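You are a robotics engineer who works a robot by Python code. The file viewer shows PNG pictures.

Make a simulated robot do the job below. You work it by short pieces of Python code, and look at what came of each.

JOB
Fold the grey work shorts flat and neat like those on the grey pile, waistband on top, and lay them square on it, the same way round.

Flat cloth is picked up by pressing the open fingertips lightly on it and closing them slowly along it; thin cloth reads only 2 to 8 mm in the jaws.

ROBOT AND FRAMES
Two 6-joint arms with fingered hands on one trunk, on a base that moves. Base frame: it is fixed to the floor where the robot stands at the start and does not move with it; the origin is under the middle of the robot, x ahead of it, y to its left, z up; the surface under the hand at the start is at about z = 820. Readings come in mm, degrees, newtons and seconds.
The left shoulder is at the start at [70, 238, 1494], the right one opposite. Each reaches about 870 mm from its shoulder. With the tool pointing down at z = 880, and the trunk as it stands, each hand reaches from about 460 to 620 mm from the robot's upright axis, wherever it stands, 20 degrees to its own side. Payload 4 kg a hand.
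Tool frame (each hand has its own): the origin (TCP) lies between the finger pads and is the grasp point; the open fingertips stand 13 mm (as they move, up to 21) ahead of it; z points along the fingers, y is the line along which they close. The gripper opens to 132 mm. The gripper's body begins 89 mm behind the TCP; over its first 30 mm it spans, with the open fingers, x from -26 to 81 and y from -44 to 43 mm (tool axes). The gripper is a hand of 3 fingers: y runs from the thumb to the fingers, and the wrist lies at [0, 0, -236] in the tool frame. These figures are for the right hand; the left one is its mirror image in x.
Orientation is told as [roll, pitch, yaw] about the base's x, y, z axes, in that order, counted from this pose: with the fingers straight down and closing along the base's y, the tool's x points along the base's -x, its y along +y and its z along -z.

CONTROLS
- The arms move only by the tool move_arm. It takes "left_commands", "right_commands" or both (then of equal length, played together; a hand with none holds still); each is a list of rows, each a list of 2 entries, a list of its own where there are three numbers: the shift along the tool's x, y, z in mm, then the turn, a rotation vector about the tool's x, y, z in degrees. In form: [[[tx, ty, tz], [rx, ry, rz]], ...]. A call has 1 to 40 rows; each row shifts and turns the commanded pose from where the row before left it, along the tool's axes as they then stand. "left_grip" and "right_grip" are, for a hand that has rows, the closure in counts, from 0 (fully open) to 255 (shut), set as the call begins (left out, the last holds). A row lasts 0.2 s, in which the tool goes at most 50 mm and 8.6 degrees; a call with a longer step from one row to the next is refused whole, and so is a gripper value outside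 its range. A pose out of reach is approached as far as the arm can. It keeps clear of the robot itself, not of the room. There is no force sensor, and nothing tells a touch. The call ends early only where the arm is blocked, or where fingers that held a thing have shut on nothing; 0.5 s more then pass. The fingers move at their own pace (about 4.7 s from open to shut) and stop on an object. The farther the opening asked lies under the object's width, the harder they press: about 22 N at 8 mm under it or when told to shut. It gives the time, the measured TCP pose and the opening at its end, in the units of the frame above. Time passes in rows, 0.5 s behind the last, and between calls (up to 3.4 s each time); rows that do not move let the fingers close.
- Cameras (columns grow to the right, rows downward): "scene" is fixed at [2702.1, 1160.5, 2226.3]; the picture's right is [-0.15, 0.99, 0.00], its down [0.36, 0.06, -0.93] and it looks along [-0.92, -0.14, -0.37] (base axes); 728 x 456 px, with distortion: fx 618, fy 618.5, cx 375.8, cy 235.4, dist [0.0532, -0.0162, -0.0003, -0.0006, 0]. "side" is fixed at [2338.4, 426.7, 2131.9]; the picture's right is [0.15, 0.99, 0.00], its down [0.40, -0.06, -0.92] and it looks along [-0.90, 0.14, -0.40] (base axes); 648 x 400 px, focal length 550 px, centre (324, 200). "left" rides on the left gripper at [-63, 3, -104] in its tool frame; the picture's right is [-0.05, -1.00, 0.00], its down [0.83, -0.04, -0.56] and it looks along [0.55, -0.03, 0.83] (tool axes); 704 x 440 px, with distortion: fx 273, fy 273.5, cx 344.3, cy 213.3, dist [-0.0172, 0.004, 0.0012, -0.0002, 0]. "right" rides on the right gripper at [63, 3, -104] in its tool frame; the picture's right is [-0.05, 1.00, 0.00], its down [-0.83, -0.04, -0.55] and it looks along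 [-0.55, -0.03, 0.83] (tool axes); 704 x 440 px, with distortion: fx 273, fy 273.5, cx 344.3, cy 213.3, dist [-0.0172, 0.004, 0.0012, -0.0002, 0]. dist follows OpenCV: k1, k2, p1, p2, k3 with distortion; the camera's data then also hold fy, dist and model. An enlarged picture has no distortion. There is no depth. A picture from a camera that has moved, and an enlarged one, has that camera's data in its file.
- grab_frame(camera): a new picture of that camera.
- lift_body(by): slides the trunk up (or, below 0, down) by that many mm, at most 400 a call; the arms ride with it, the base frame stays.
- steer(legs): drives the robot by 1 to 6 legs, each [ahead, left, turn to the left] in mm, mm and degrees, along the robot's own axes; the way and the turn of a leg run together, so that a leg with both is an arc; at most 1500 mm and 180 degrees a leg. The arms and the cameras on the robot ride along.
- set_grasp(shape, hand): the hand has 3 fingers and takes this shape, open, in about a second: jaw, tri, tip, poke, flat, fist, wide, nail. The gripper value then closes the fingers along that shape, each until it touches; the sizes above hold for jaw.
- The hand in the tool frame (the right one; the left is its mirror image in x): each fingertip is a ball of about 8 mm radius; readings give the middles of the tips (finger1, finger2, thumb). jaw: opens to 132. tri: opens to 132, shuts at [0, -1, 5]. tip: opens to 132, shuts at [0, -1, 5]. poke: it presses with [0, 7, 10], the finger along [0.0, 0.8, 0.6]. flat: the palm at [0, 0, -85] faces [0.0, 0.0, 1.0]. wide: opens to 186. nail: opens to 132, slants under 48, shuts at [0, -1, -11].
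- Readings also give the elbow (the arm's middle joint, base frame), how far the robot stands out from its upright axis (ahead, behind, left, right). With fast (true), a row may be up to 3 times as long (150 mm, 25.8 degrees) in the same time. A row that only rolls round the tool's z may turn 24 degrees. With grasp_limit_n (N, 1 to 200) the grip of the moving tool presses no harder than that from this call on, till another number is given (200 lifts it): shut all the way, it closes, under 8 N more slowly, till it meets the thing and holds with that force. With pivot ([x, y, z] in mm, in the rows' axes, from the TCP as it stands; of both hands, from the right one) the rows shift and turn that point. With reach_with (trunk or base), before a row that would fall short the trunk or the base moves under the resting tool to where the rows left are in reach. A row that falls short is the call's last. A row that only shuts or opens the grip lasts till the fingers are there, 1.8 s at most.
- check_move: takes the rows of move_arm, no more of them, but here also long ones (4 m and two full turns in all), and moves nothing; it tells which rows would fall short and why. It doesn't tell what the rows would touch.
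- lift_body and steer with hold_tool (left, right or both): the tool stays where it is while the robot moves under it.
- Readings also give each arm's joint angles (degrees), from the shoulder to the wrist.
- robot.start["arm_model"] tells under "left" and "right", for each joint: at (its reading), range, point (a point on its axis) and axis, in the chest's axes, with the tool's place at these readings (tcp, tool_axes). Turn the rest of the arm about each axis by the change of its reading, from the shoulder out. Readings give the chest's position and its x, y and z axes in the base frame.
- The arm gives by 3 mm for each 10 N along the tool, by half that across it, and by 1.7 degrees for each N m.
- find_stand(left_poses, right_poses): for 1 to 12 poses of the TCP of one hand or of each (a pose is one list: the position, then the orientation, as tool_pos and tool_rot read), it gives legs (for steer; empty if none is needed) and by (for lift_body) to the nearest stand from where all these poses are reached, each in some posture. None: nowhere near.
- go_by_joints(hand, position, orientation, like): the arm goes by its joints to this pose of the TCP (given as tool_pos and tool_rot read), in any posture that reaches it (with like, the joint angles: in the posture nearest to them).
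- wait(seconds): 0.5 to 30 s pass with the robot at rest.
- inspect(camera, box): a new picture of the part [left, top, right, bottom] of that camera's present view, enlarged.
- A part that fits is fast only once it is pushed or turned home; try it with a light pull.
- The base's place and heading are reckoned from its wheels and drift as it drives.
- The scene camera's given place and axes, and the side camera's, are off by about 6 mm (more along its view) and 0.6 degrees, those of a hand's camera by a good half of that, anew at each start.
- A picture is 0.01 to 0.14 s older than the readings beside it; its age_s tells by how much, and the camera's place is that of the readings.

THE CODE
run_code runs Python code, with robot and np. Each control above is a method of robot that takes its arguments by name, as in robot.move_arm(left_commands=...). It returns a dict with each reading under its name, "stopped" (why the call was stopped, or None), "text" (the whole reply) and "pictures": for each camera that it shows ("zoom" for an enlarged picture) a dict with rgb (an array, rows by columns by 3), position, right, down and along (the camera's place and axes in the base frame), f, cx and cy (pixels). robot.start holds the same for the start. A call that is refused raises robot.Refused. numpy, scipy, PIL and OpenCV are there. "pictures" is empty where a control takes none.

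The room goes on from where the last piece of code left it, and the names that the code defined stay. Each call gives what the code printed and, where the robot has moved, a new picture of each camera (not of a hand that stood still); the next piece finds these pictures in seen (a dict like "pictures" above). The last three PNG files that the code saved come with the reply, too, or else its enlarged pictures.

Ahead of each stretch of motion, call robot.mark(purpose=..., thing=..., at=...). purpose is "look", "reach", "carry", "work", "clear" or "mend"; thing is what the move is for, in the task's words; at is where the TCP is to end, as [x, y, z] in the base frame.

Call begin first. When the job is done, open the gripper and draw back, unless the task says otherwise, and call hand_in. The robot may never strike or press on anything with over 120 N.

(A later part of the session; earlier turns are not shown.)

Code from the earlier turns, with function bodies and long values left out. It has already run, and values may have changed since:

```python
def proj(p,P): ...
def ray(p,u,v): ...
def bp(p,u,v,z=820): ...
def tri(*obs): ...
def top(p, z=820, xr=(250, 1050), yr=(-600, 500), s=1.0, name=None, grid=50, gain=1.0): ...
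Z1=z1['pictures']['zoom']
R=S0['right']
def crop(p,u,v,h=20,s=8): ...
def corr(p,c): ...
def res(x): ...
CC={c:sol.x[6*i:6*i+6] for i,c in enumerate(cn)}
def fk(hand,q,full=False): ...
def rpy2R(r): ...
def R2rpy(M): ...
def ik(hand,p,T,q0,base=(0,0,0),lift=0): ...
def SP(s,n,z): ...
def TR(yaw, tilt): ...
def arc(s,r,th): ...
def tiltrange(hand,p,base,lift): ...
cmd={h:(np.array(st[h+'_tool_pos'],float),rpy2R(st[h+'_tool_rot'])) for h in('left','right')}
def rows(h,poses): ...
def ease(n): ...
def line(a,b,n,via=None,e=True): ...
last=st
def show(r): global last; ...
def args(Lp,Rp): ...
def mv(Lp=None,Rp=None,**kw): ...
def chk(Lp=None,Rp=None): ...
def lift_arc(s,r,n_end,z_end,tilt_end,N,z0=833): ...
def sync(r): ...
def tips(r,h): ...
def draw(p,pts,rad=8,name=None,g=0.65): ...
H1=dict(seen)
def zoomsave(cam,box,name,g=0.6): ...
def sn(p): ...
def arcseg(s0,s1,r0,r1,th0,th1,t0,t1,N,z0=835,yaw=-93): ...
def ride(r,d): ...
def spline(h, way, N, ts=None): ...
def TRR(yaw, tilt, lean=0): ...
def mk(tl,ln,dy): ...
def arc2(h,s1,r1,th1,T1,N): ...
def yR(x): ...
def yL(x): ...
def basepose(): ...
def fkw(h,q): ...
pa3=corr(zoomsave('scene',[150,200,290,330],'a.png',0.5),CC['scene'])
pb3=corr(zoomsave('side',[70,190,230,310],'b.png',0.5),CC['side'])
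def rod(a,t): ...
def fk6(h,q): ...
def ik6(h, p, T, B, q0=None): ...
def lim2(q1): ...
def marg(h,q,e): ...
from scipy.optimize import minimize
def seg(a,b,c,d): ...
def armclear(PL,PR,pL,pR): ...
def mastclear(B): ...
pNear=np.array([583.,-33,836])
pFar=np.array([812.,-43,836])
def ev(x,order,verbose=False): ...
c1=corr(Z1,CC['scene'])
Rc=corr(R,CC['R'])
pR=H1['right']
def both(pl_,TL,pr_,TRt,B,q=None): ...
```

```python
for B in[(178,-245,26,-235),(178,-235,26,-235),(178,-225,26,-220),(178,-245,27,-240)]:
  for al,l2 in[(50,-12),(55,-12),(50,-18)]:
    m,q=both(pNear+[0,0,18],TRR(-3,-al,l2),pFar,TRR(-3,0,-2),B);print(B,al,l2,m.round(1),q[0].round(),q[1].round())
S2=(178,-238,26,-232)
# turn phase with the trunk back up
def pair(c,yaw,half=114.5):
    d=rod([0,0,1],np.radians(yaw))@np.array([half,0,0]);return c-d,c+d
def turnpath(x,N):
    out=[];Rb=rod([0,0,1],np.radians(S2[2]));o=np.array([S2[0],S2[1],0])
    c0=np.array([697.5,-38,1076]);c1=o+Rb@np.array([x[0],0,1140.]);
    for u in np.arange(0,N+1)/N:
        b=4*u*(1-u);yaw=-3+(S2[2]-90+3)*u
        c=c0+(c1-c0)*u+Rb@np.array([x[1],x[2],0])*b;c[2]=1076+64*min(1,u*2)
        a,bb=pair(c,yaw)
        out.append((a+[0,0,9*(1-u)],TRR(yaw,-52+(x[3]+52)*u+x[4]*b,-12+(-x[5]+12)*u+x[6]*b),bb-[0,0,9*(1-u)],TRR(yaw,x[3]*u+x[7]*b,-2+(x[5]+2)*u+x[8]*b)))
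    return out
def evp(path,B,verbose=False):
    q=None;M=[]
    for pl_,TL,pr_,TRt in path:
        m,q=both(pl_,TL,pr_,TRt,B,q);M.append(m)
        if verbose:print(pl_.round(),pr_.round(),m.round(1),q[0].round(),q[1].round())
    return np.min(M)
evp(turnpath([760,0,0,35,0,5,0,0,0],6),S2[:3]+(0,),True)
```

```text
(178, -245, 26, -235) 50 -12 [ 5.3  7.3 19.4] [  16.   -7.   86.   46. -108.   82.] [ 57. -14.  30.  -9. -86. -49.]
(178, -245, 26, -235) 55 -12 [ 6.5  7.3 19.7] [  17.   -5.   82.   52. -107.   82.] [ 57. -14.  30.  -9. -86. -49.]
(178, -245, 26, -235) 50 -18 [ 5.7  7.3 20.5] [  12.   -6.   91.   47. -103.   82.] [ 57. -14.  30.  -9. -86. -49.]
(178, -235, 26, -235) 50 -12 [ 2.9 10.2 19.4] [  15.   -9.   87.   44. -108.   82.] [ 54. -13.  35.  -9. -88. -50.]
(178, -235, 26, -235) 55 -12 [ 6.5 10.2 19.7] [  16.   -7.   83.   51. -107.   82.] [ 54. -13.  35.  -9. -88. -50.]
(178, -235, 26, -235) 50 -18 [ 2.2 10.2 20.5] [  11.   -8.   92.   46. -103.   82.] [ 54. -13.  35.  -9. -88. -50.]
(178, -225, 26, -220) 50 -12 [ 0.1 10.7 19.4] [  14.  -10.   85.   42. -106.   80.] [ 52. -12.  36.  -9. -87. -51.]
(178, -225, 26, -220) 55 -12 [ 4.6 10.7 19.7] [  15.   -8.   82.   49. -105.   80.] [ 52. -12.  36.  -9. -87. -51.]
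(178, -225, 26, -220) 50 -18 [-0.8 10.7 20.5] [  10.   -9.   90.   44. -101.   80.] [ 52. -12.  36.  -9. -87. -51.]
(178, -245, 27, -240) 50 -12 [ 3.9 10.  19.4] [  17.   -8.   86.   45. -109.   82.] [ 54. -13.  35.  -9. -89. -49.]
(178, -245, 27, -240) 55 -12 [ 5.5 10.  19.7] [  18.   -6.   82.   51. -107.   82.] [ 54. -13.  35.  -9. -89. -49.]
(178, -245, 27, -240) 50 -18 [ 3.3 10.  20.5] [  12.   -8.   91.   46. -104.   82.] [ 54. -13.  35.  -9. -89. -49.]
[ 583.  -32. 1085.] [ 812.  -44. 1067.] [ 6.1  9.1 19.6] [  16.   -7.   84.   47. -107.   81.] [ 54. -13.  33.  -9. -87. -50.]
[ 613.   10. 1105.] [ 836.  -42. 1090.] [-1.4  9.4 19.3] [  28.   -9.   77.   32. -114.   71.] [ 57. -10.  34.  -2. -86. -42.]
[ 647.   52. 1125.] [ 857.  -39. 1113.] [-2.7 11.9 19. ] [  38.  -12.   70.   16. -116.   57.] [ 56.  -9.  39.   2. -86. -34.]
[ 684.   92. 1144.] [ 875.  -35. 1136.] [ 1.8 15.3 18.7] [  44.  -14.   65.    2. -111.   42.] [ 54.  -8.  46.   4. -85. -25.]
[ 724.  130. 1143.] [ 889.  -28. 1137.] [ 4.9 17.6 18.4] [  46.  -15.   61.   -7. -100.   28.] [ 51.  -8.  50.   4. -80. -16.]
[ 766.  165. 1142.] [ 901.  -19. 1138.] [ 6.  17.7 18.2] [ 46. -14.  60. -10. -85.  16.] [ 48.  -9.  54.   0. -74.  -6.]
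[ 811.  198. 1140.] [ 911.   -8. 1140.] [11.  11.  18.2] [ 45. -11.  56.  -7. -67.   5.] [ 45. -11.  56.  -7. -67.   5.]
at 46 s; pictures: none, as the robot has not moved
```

```python
robot.mark(purpose='reach',thing='cross-fold line of the shorts, at the seam end',at=[583,-33,838])
r=robot.steer(legs=[[-58,-257,0]]);sync(r)
cb=np.array(r['chest position'])
Lp=line(cmd['left'],(np.array([583.,-33,888]),TR(-3,0)),14,via=[650,-38,905])
Rp=line(cmd['right'],(np.array([cb[0]+635,cb[1]-150,1020.]),TRR(-29,0,-6)),14)
t=robot.check_move(**args(Lp,Rp))['text'];print(t)
if t.startswith('every'):
    r=mv(Lp,Rp,left_grip=140,right_grip=140)
    pa=corr(zoomsave('scene',[70,290,250,400],'a.png'),CC['scene'])
    top(pa,z=828,xr=(500,920),yr=(-320,320),s=1.6,name='t0.png',gain=1.6)
    tt=tips(last,'left');t2=tt.copy();t2[:,2]=834;draw(seen['left'],list(tt)+list(t2),name='left.png',g=0.5)
```

```text
t 48.9 stopped None base [178.0, -242.7, -0.3] chest [183.3, -245.0, 1375.2]
  left [714.4, -53.3, 888.9] [0.0, -0.1, -93.3] err [0. 0. 0.] open 34.6 [[-12.3, 25.0, 5.0], [12.3, 25.3, 4.7], [0.6, -26.2, 4.0]] [21.9, -6.3, 0.0, 79.9, -5.9, -101.7, -2.0]
  right [813.6, -490.1, 884.7] [6.0, 0.0, -93.2] err [0. 0. 0.] open 34.8 [[12.5, 26.1, 4.7], [-11.5, 24.9, 5.0], [0.4, -26.6, 3.7]] [38.0, 0.5, 0.0, 53.9, 0.1, -85.8, 2.7]
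every row is in reach
left fingertips at the last pose, as now bent (base frame): [[596.0, -8.0, 883.0], [572.0, -7.0, 883.0], [582.0, -58.0, 884.0]]
right fingertips at the last pose, as now bent (base frame): [[820.0, -367.0, 1015.0], [841.0, -379.0, 1017.0], [806.0, -418.0, 1017.0]]
t 52.2 stopped None base [178.0, -242.7, -0.3] chest [182.9, -244.2, 1375.2]
  left [583.1, -32.5, 887.6] [-0.3, 0.0, -3.1] err [ 0.1  0.5 -0.4] open 59.2 [[-12.0, 37.8, 5.1], [12.3, 38.2, 4.8], [0.0, -39.2, 3.4]] [-1.5, -5.7, 0.0, 109.7, -5.7, -107.9, 85.0]
  right [817.9, -394.1, 1020.5] [0.1, -6.1, -29.0] err [-0.4  0.9  0.5] open 59.4 [[12.0, 38.5, 5.7], [-12.1, 36.5, 4.3], [-0.2, -38.4, 3.9]] [44.3, -12.3, 0.0, 66.3, -12.9, -105.7, -57.0]
Traceback (most recent call last):
  File "code40", line 12, in <module>
    tt=tips(last,'left');t2=tt.copy();t2[:,2]=834;draw(seen['left'],list(tt)+list(t2),name='left.png',g=0.5)
                                                  ~~~~^^^^^^^^^^^^^^^^^^^^^^^^^^^^^^^^^^^^^^^^^^^^^^^^^^^^^^
  File "code14", line 7, in draw
    uv=proj(p,P);d=(P-p['position'])@p['along'];cv2.circle(im,(int(uv[0]*2+.5),int(uv[1]*2+.5)),int(2*p['f']*rad/d),(255,0,0),1)
                                                ~~~~~~~~~~^^^^^^^^^^^^^^^^^^^^^^^^^^^^^^^^^^^^^^^^^^^^^^^^^^^^^^^^^^^^^^^^^^^^^^
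cv2.error: OpenCV(4.12.0) /io/opencv/modules/imgproc/src/drawing.cpp:1912: error: (-215:Assertion failed) radius >= 0 && thickness <= MAX_THICKNESS && 0 <= shift && shift <= XY_SHIFT in function 'circle'
at 52 s; pictures: scene, right, left, side, a.png, t0.png
```

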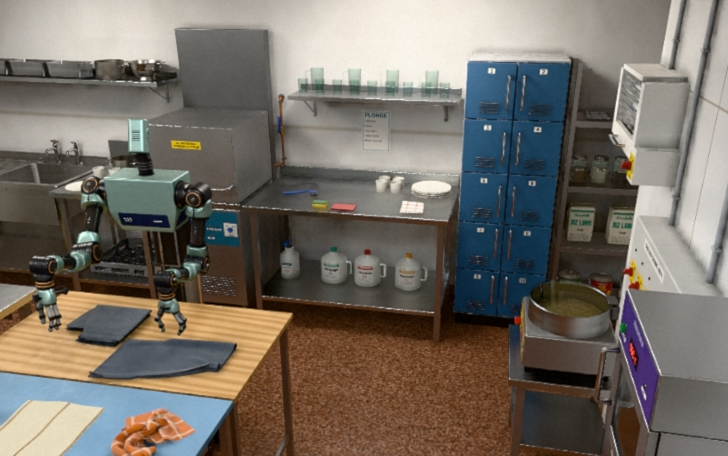

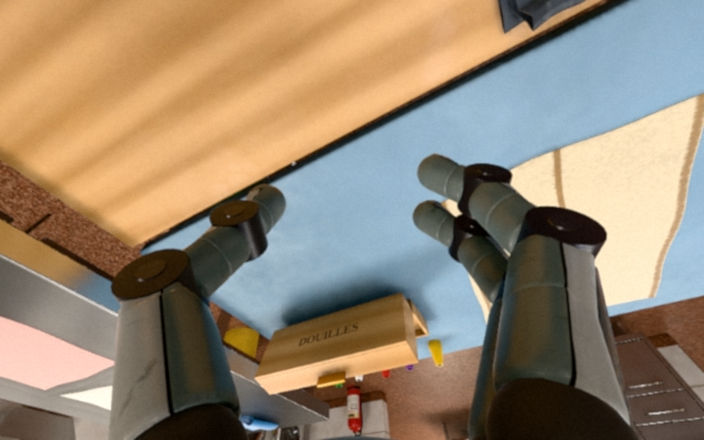

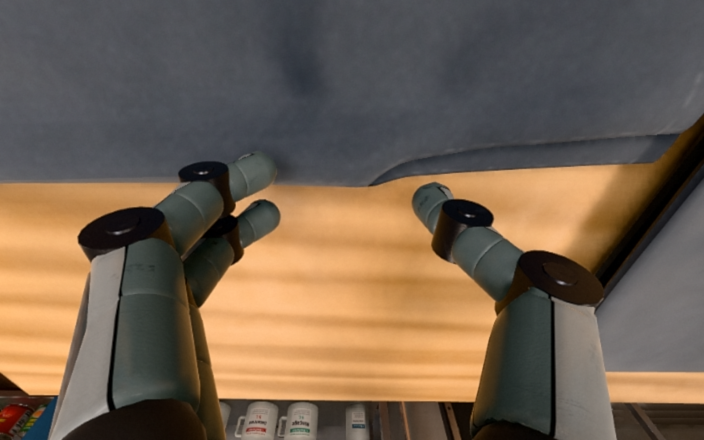

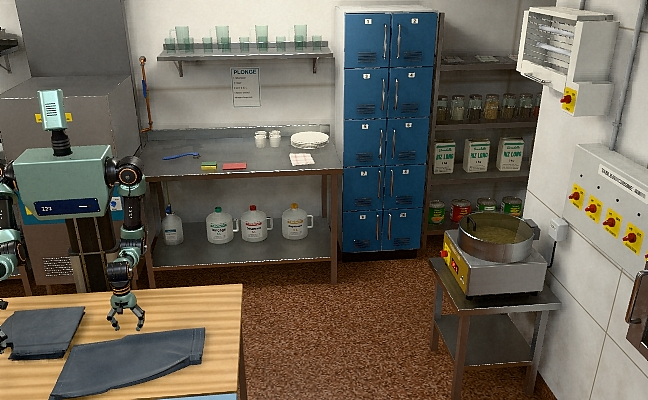

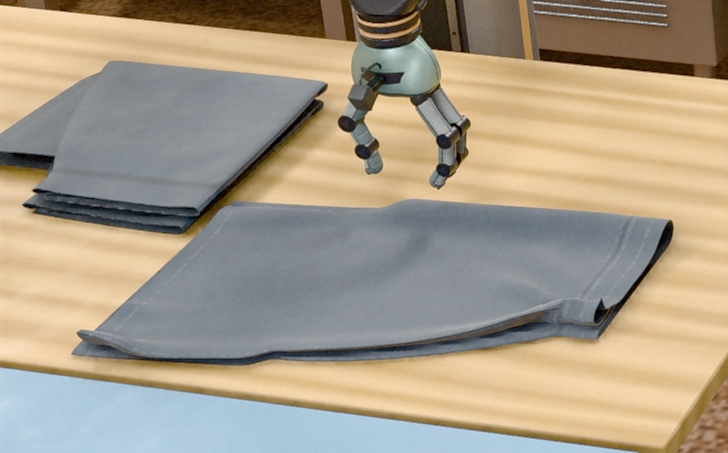

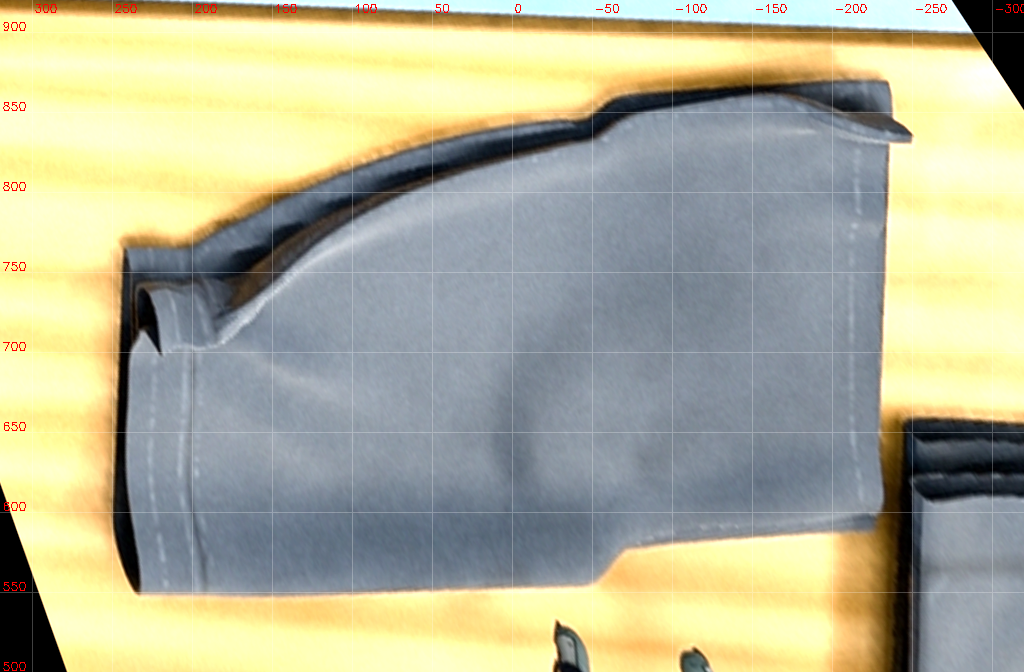

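```python
p=seen['left'];tt=tips(last,'left');t2=tt.copy();t2[:,2]=835;draw(p,list(tt)+list(t2),name='left.png',g=0.5)
print('crotch',bp(p,370,185,828).round(1),'lower inner hem',bp(p,654,161,822).round(1),'top inner hem',bp(p,682,132,828).round(1),'fold',bp(p,20,182,832).round(1),bp(p,200,182,832).round(1))
print('pile corner',bp(p,607,371,845).round(1))
top(p,z=828,xr=(500,720),yr=(-280,200),s=2.4,name='t0.png',gain=1.6,grid=20);
```

```text
crotch [560.9 -50.6 828. ] lower inner hem [ 575.3 -241.4  822. ] top inner hem [ 596.6 -239.5  828. ] fold [567.3 178.3 832. ] [566.   60.2 832. ]
pile corner [ 345.4 -314.3  845. ]
at 52 s; pictures: left.png, t0.png
```

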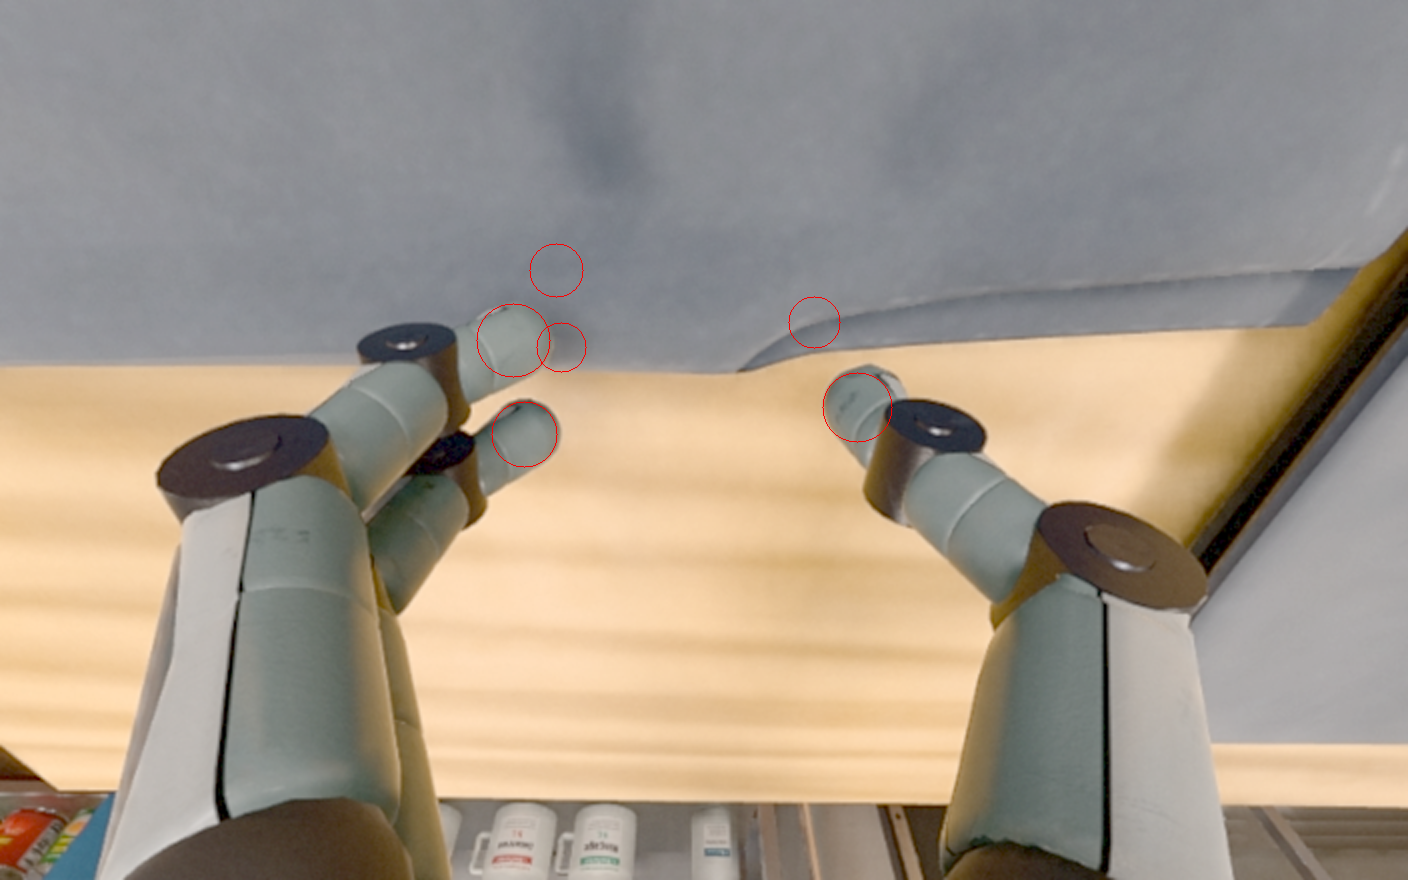

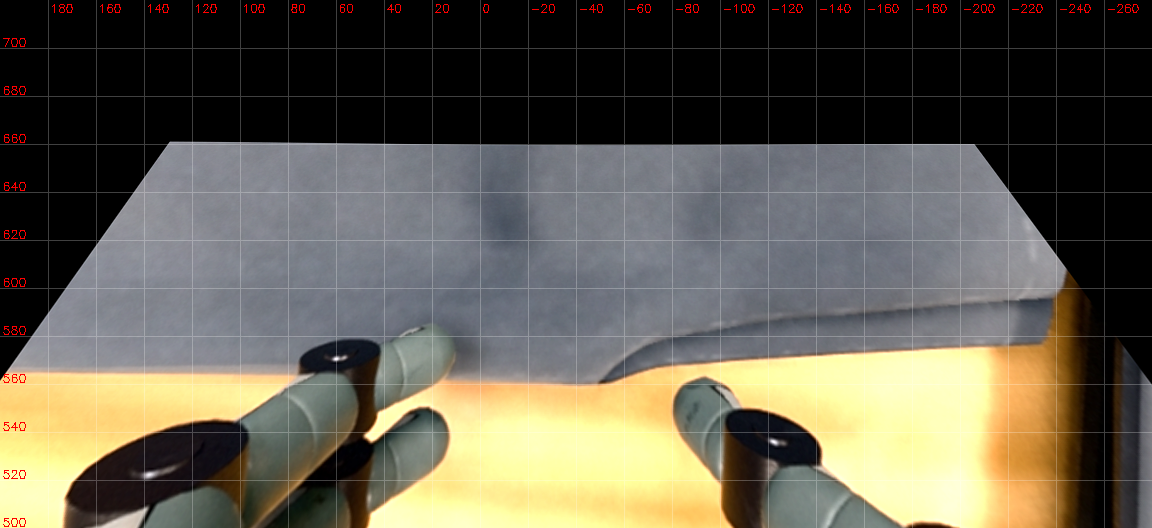

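```python
gL=np.array([593.,-38,836.5]);Tg=TR(-2,1)
r=mv(line(cmd['left'],(gL,Tg),7),None);print(tips(r,'left').round(1))
```

```text
t 54.1 stopped None base [178.0, -242.7, -0.3] chest [182.5, -244.6, 1375.3]
  left [593.5, -37.1, 838.4] [1.0, -0.2, -2.3] err [0.5 0.9 1.9] open 59.4 [[-12.0, 37.8, 5.1], [12.3, 38.2, 4.8], [0.0, -39.2, 3.4]] [-1.0, -6.5, 0.0, 100.0, -7.6, -98.5, 86.6]
  right [817.8, -394.4, 1020.5] [0.1, -6.1, -29.0] err [-0.5  0.6  0.5] open 59.4 [[12.0, 38.5, 5.7], [-12.1, 36.5, 4.3], [-0.2, -38.4, 3.9]] [44.3, -12.2, 0.0, 66.1, -12.8, -105.6, -56.9]
[[ 6.070e+02  3.000e-01  8.340e+02]
 [ 5.828e+02  1.600e+00  8.342e+02]
 [ 5.919e+02 -7.620e+01  8.343e+02]]
at 54 s; pictures: scene, left, side
```

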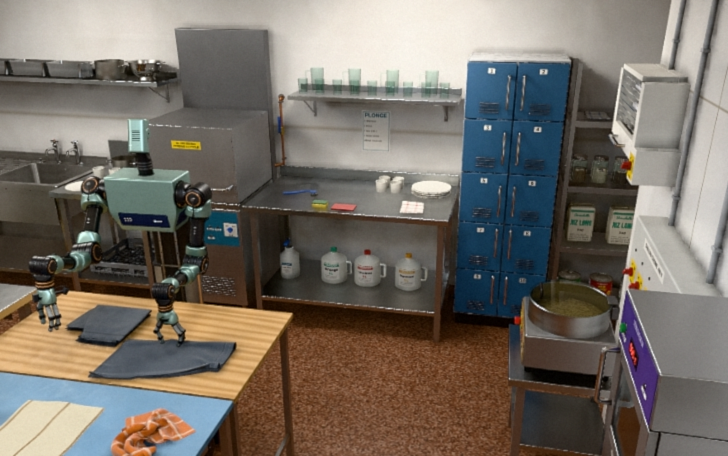

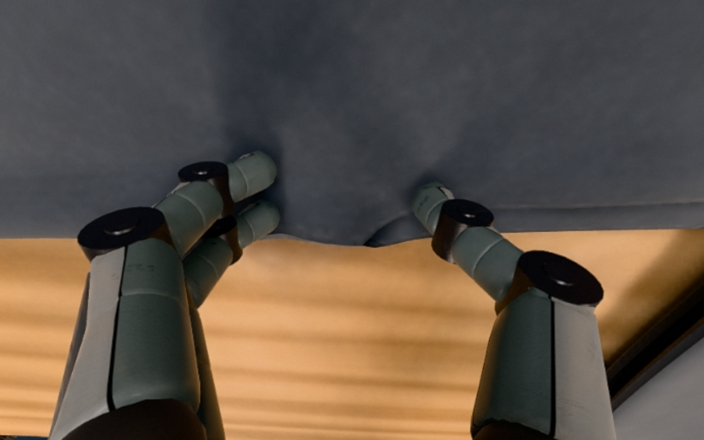

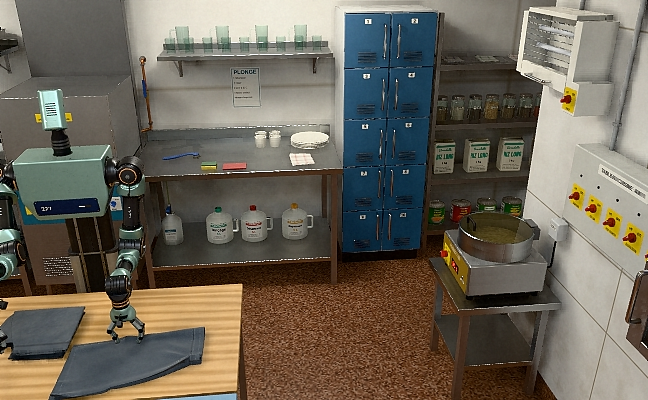

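```python
r=mv([cmd['left']]*13,None,left_grip=255)
zoomsave('left',[200,100,500,290],'a.png',0.5);pa=corr(zoomsave('scene',[70,290,250,400],'b.png'),CC['scene'])
top(pa,z=828,xr=(500,920),yr=(-320,320),s=1.6,name='t0.png',gain=1.6);
```

```text
t 59.6 stopped None base [178.0, -242.7, -0.3] chest [182.4, -244.6, 1375.2]
  left [593.9, -38.1, 838.6] [0.8, -0.3, -2.2] err [ 0.9 -0.1  2.1] open 6.8 [[-11.4, 10.5, 5.2], [11.9, 10.9, 4.5], [-0.1, -8.4, 3.5]] [-1.0, -6.6, 0.0, 100.0, -7.5, -98.5, 86.7]
  right [817.9, -394.4, 1020.6] [0.1, -6.1, -29.0] err [-0.4  0.6  0.6] open 59.4 [[12.0, 38.5, 5.7], [-12.1, 36.5, 4.3], [-0.2, -38.4, 3.9]] [44.4, -12.2, 0.0, 66.1, -12.8, -105.6, -56.9]
at 60 s; pictures: scene, left, side, a.png, b.png, t0.png
```

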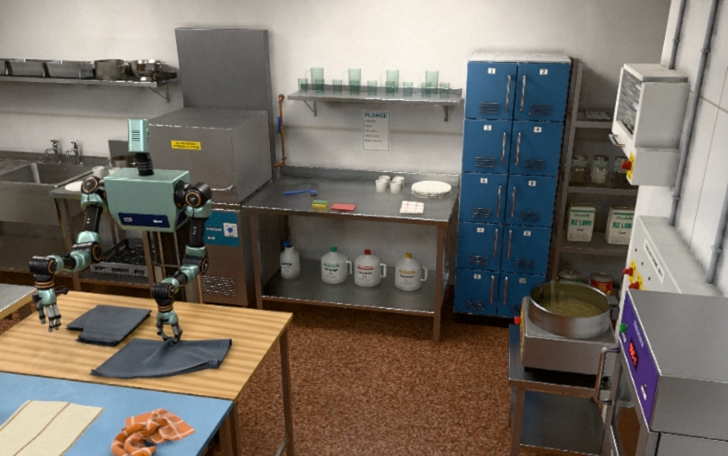

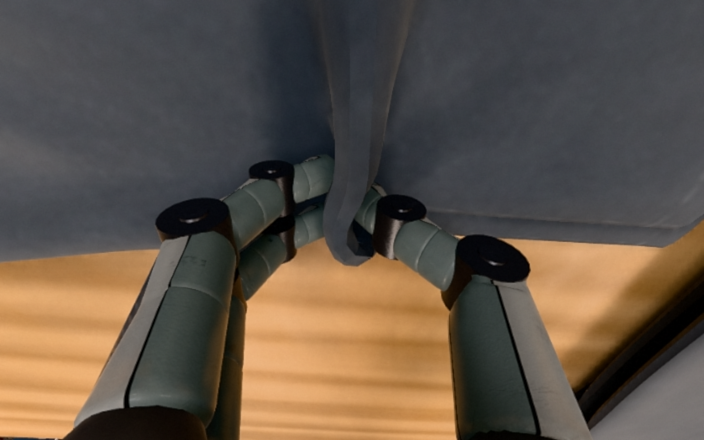

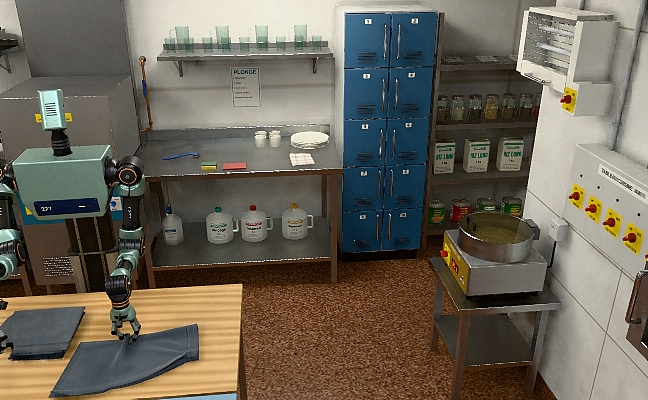

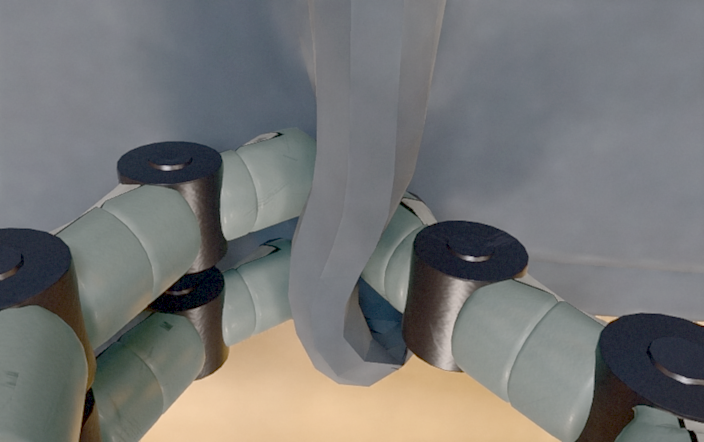

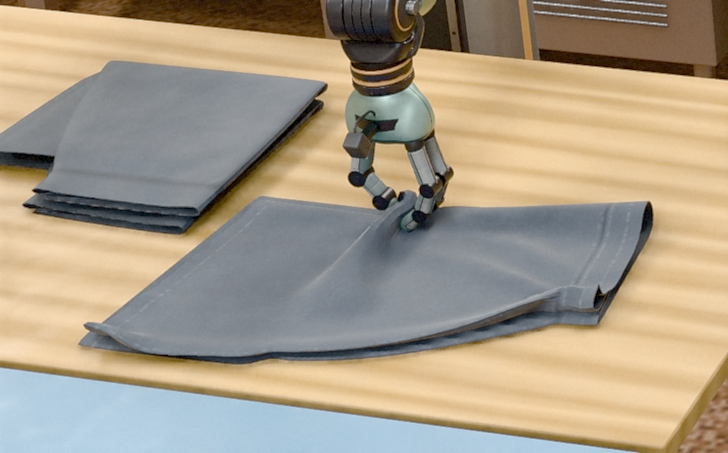

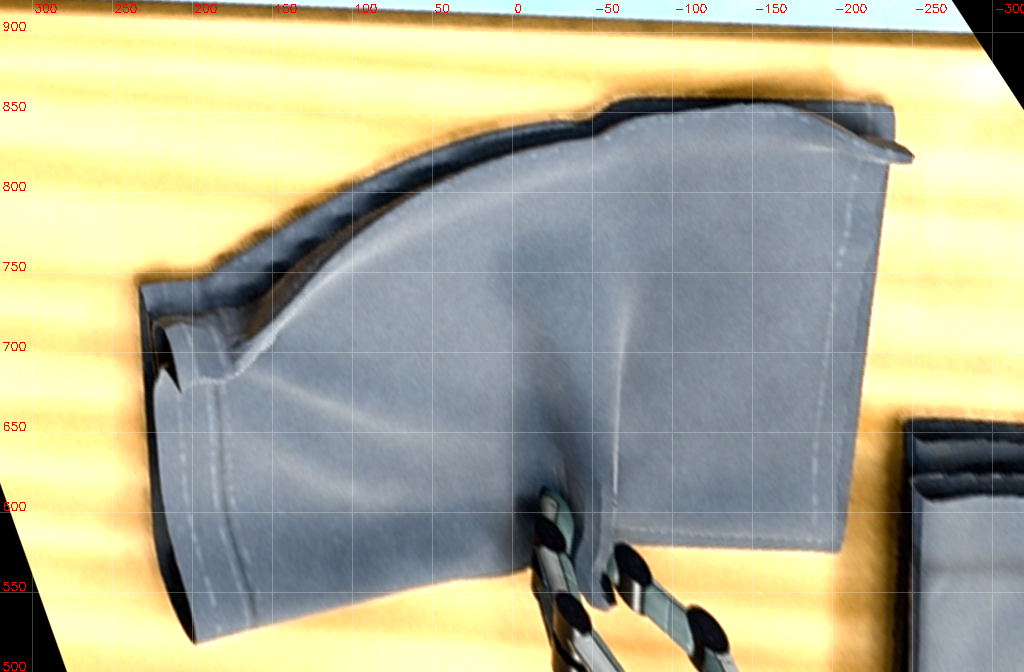

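```python
robot.mark(purpose='reach',thing='cross-fold line of the shorts, at the side-edge end',at=[808,-45,838])
TLt=TRR(-2,-53,-12)
Lp=line(cmd['left'],(np.array([593.,-34,862]),TLt),10,via=[593,-37,858])
for B in[(182,-245,0,-119),(182,-245,0,-235),(180,-243,13,-235),(180,-242,26,-235)]:
    q,e,_=ik6('left',*Lp[-1],B,[10,0,90,40,-100,80]);print(B,q.round(),round(marg('left',q,e),1))
t=robot.check_move(**args(Lp,None))['text'];print(t)
if t.startswith('every'):
    r=mv(Lp,None)
    r=robot.lift_body(by=-116,hold_tool='left');sync(r)
    pa=corr(zoomsave('scene',[70,290,250,400],'b.png'),CC['scene'])
```

```text
(182, -245, 0, -119) [ -7.  25.  86.  81. -75.  79.] 35.3
(182, -245, 0, -235) [-10.  38. 106.  88. -74.  98.] 35.5
(180, -243, 13, -235) [  7.  12.  97.  67. -97.  93.] 16.0
(180, -242, 26, -235) [  17.   -7.   84.   49. -107.   83.] 6.2
every row is in reach
left fingertips at the last pose, as now bent (base frame): [[606.0, -29.0, 852.0], [582.0, -31.0, 849.0], [593.0, -41.0, 867.0]]
t 62.6 stopped None base [178.0, -242.7, -0.3] chest [183.0, -243.1, 1375.2]
  left [592.5, -33.4, 862.1] [-53.5, -7.0, 7.5] err [-0.5  0.6  0.1] open 6.2 [[-12.2, 9.8, 5.2], [12.0, 9.0, 3.1], [-0.1, -8.4, 3.5]] [-7.4, 25.7, 0.0, 86.9, 81.0, -74.8, 79.6]
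  right [818.2, -393.2, 1020.5] [0.0, -6.1, -29.0] err [-0.1  1.8  0.5] open 59.4 [[12.0, 38.5, 5.7], [-12.1, 36.5, 4.3], [-0.2, -38.4, 3.9]] [44.4, -12.2, 0.0, 66.1, -12.8, -105.7, -56.9]
t 65.2 stopped None base [178.0, -242.7, -0.3] chest [182.5, -243.1, 1259.8]
  left [592.6, -33.4, 862.2] [-53.6, -7.0, 7.5] err [0. 0. 0.] open 6.2 [[-12.2, 9.8, 5.2], [12.0, 9.0, 3.1], [-0.1, -8.4, 3.5]] [-10.5, 38.8, 0.0, 107.4, 88.7, -73.1, 98.3]
  right [818.2, -393.0, 904.8] [0.0, -6.1, -29.0] err [0. 0. 0.] open 59.4 [[12.0, 38.5, 5.7], [-12.1, 36.5, 4.3], [-0.2, -38.4, 3.9]] [44.4, -12.3, 0.0, 66.0, -12.8, -105.5, -56.9]
at 65 s; pictures: scene, right, left, side, b.png
```

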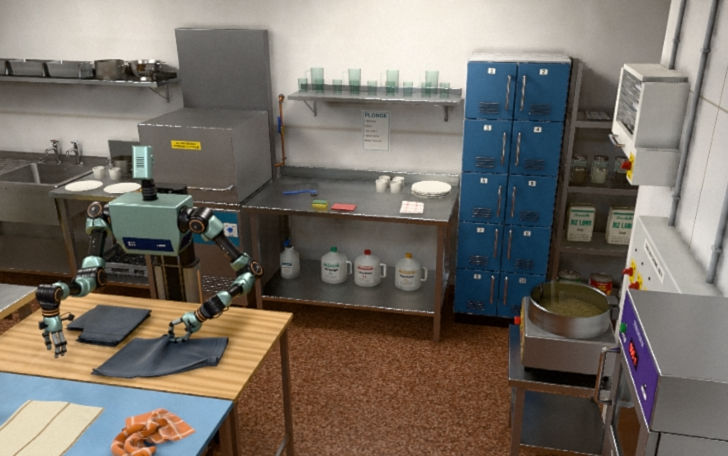

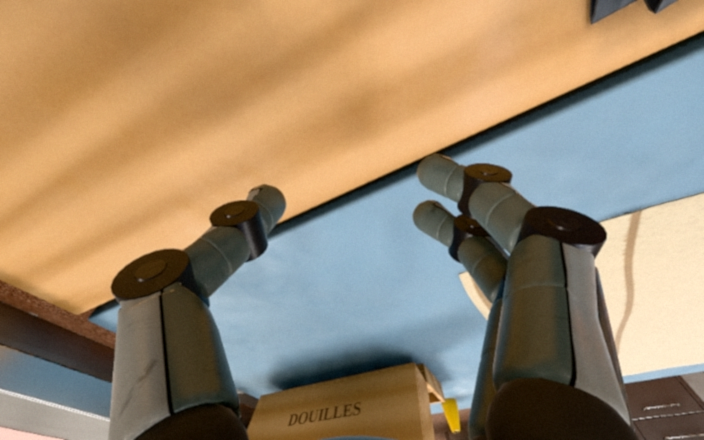

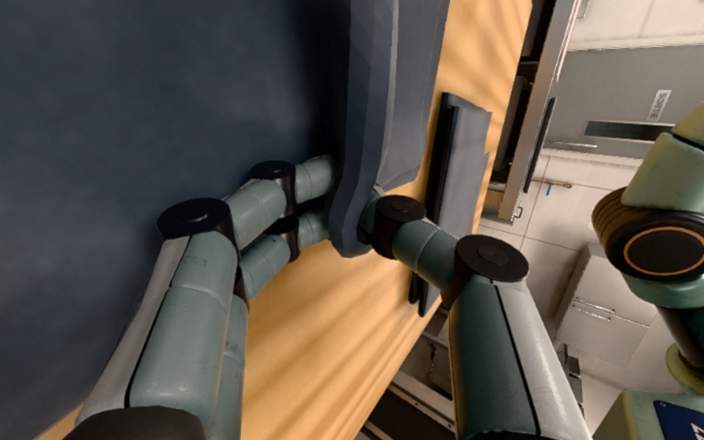

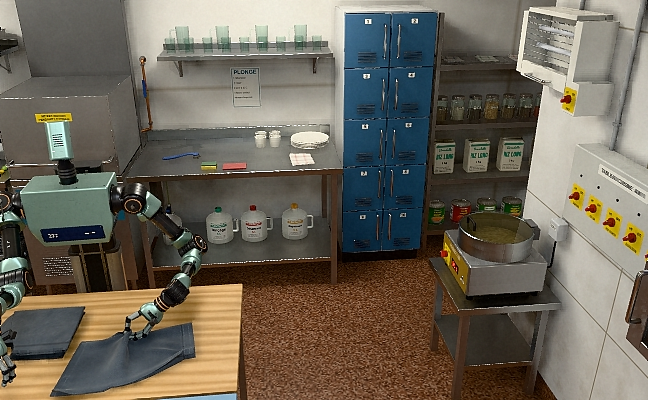

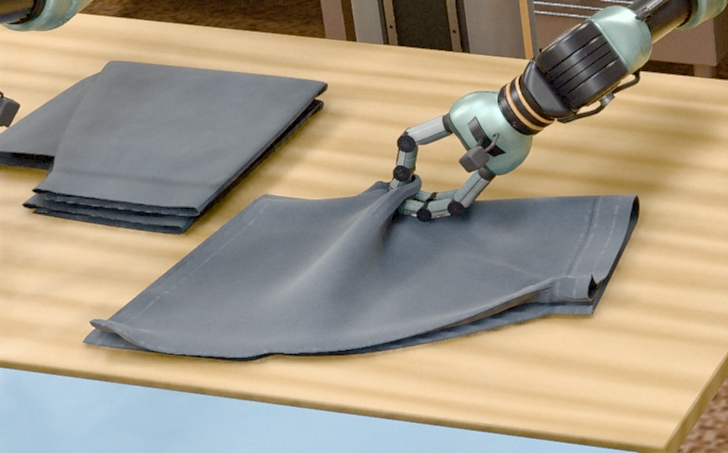

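```python
r=robot.steer(legs=[[0,0,26]],hold_tool='left');sync(r)
pa=corr(zoomsave('scene',[70,290,250,400],'b.png'),CC['scene'])
top(pa,z=828,xr=(450,920),yr=(-320,320),s=1.6,name='t0.png',gain=1.6);
```

```text
t 69.3 stopped None base [177.8, -244.7, 26.3] chest [182.9, -242.5, 1259.8]
  left [592.1, -32.0, 862.5] [-53.7, -7.1, 8.0] err [0. 0. 0.] open 6.2 [[-12.2, 9.8, 5.2], [12.0, 9.0, 3.1], [-0.1, -8.4, 3.5]] [16.6, -6.6, 0.0, 86.0, 49.3, -107.3, 84.2]
  right [818.6, -95.7, 904.3] [0.1, -6.1, -2.7] err [0. 0. 0.] open 59.4 [[12.0, 38.5, 5.7], [-12.1, 36.5, 4.3], [-0.2, -38.4, 3.9]] [44.3, -12.3, 0.0, 66.1, -12.9, -105.6, -56.9]
at 69 s; pictures: scene, right, side, b.png, t0.png
```

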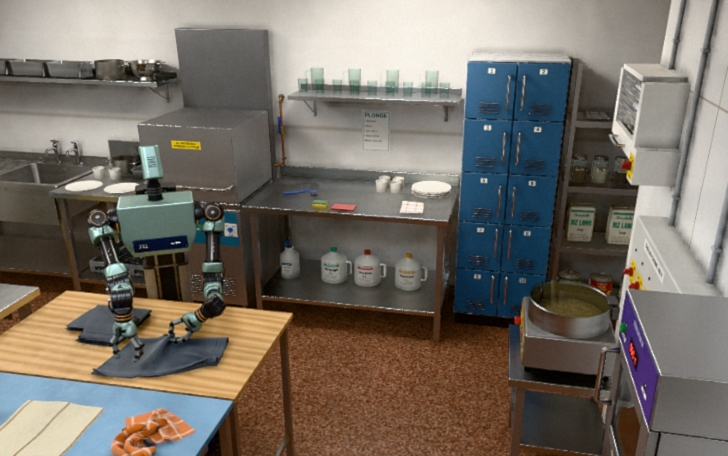

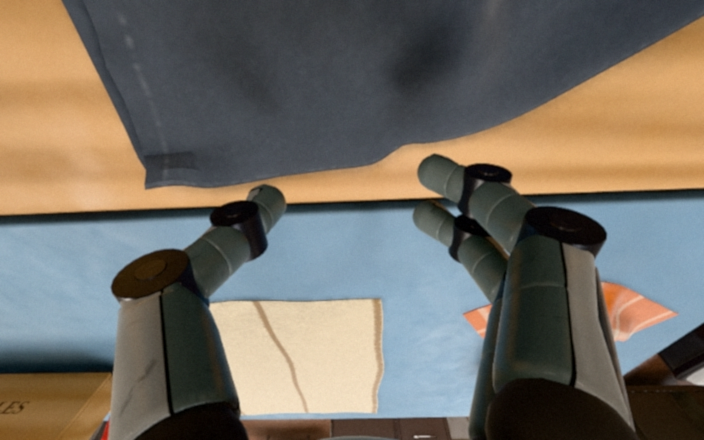

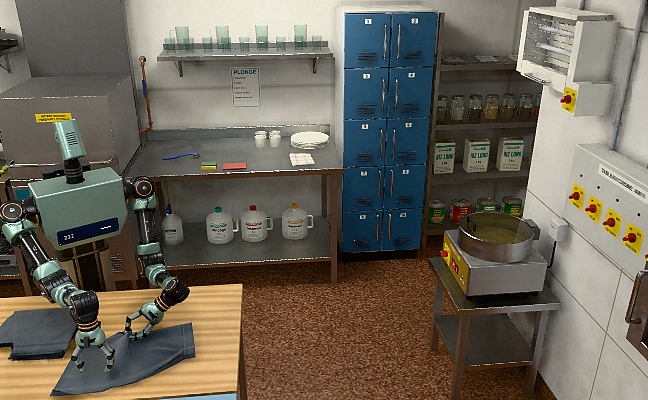

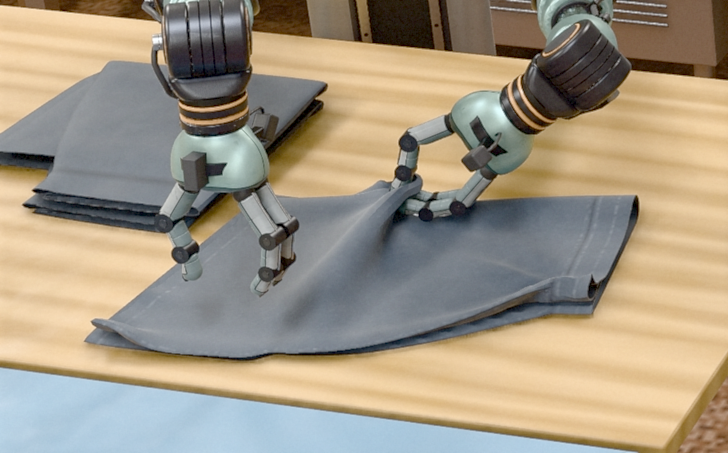

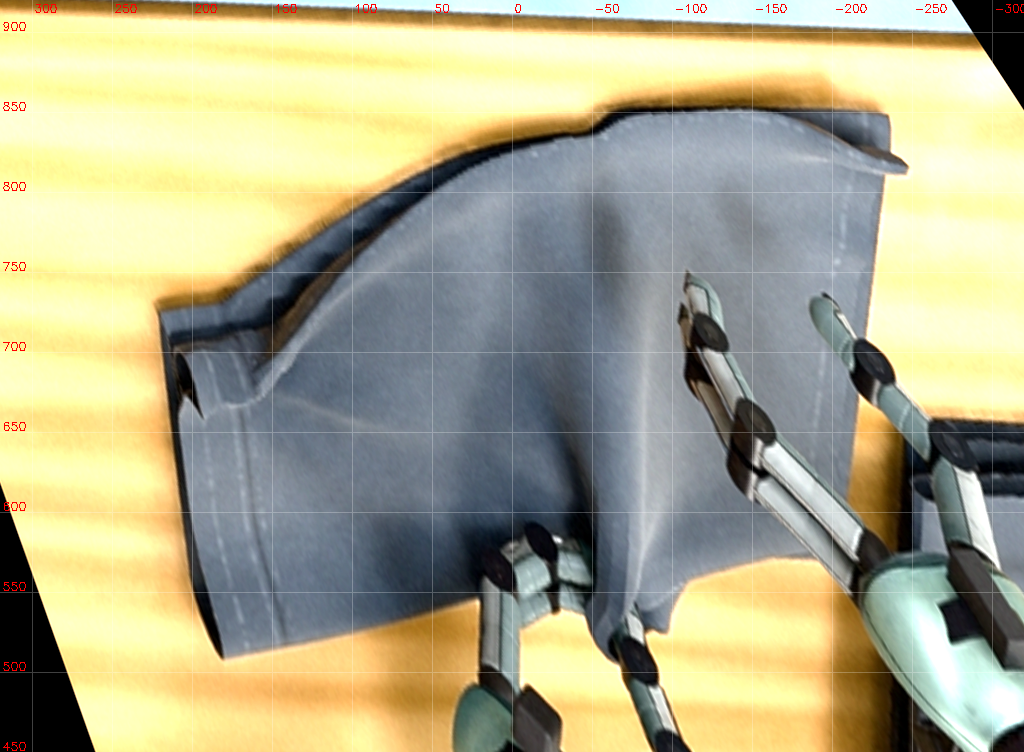

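```python
p=seen['right']
# correct the right camera's small bias, found from its own fingertips
def fixR(p):
    q=dict(p);k=p['f']/273.;q['cx']=p['cx']+4.5*k;q['cy']=p['cy']+2*k;return q
p=fixR(p)
print('hem corner',bp(p,146,188,824).round(1),'hem',bp(p,64,2,824).round(1),bp(p,110,97,824).round(1),'jag',bp(p,402,146,830).round(1),bp(p,378,163,830).round(1),'edge',bp(p,480,131,830).round(1),bp(p,560,96,830).round(1))
top(p,z=828,xr=(700,900),yr=(-280,200),s=2.4,name='t0.png',gain=1.6,grid=20);
```

```text
hem corner [ 847.5 -256.8  824. ] hem [ 734.7 -233.6  824. ] [ 780.9 -240.5  824. ] jag [830.1 -60.7 830. ] [841.4 -77.2 830. ] edge [824.6 -10.2 830. ] [806.7  33.8 830. ]
at 69 s; pictures: t0.png
```

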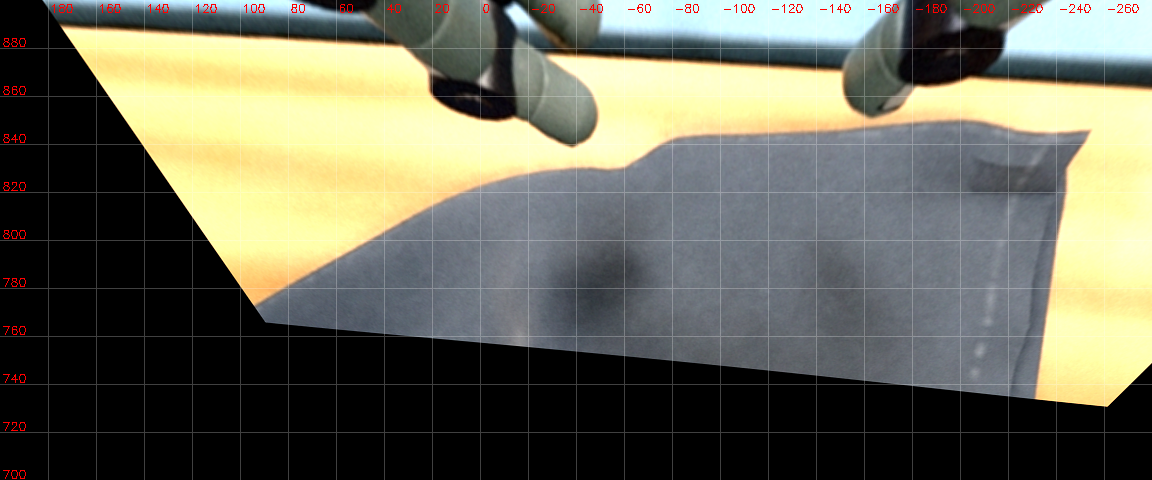

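```python
gR=np.array([799.,-45,836.5]);Tg=TRR(-3,1,-1)
Rp=line(cmd['right'],(gR,Tg),10,via=[801,-44,895])
t=robot.check_move(**args(None,Rp))['text'];print(t)
if t.startswith('every'):
    r=mv(None,Rp);print(tips(r,'right').round(1).tolist())
    zoomsave('scene',[95,335,185,390],'b.png',0.5)
```

```text
every row is in reach
right fingertips at the last pose, as now bent (base frame): [[789.0, -7.0, 833.0], [813.0, -9.0, 833.0], [797.0, -84.0, 833.0]]
t 71.7 stopped None base [177.8, -244.7, 26.2] chest [182.4, -242.7, 1259.8]
  left [591.8, -32.3, 862.6] [-53.6, -7.1, 8.0] err [-0.3 -0.3  0.1] open 6.2 [[-12.2, 9.8, 5.2], [12.0, 9.0, 3.1], [-0.1, -8.4, 3.5]] [16.6, -6.6, 0.0, 86.0, 49.3, -107.3, 84.2]
  right [799.5, -45.0, 837.3] [0.9, -0.9, -2.9] err [0.5 0.  0.8] open 59.2 [[12.0, 38.5, 5.7], [-12.1, 36.5, 4.3], [-0.2, -38.4, 3.9]] [49.6, -14.4, 0.0, 43.7, -9.2, -92.8, -50.5]
[[789.5, -5.9, 832.0], [813.5, -9.1, 833.8], [797.8, -83.3, 832.8]]
at 72 s; pictures: scene, right, side, b.png
```

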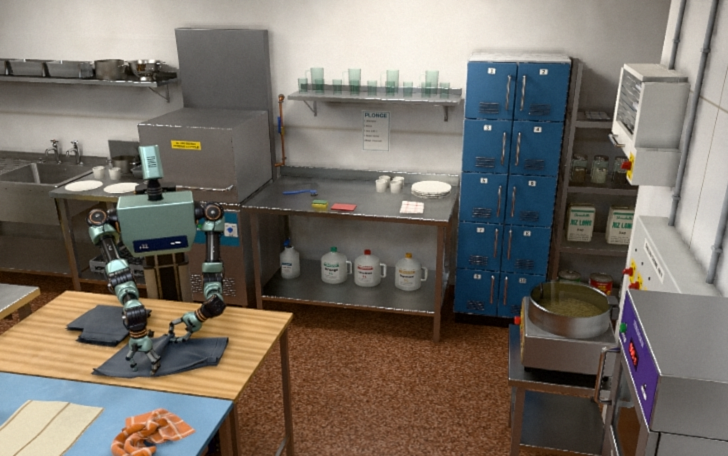

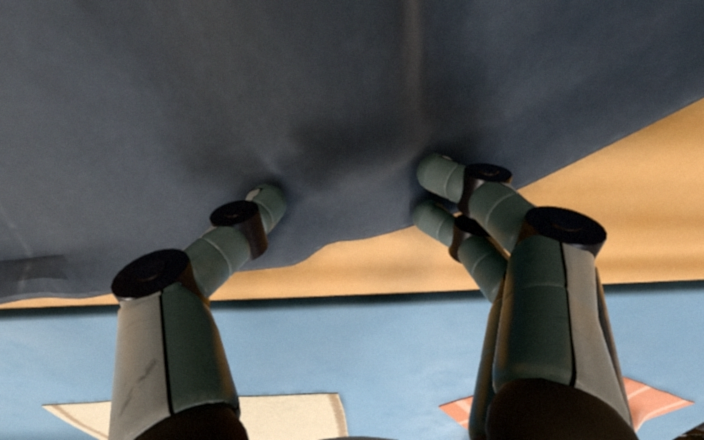

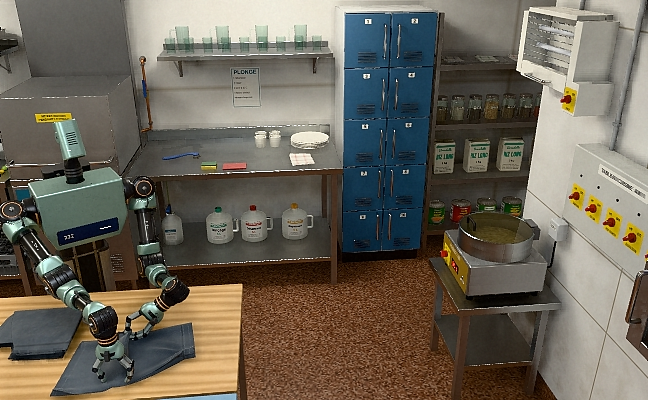

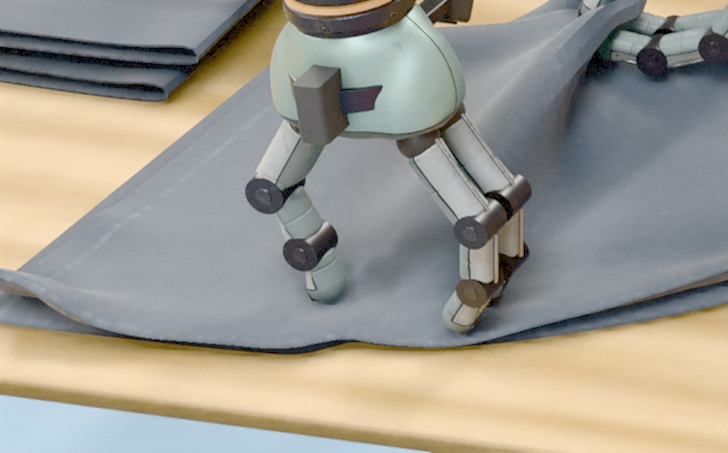

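```python
P=(gR-[0,0,1.7],Tg)
r=mv(None,[P]*13,right_grip=255)
zoomsave('scene',[95,335,185,390],'b.png',0.5);zoomsave('right',[200,100,500,290],'a.png',0.5);zoomsave('side',[70,350,160,400],'c.png',0.5);
```

```text
t 74.8 stopped None base [177.8, -244.7, 26.3] chest [181.6, -242.4, 1259.8]
  left [591.4, -31.8, 862.7] [-53.7, -7.1, 8.0] err [-0.7  0.2  0.2] open 6.0 [[-12.2, 9.8, 5.2], [12.0, 9.0, 3.1], [0.1, -8.3, 3.4]] [16.6, -6.6, 0.0, 85.9, 49.3, -107.3, 84.2]
  right [799.6, -43.4, 838.6] [1.1, -1.0, -2.9] err [0.6 1.6 3.8] open 2.4 [[12.3, 9.7, 6.2], [-12.0, 9.1, 7.0], [-0.4, -17.4, 4.8]] [49.8, -14.5, 0.0, 43.6, -9.1, -92.6, -50.5]
at 75 s; pictures: scene, right, side, b.png, a.png, c.png
```

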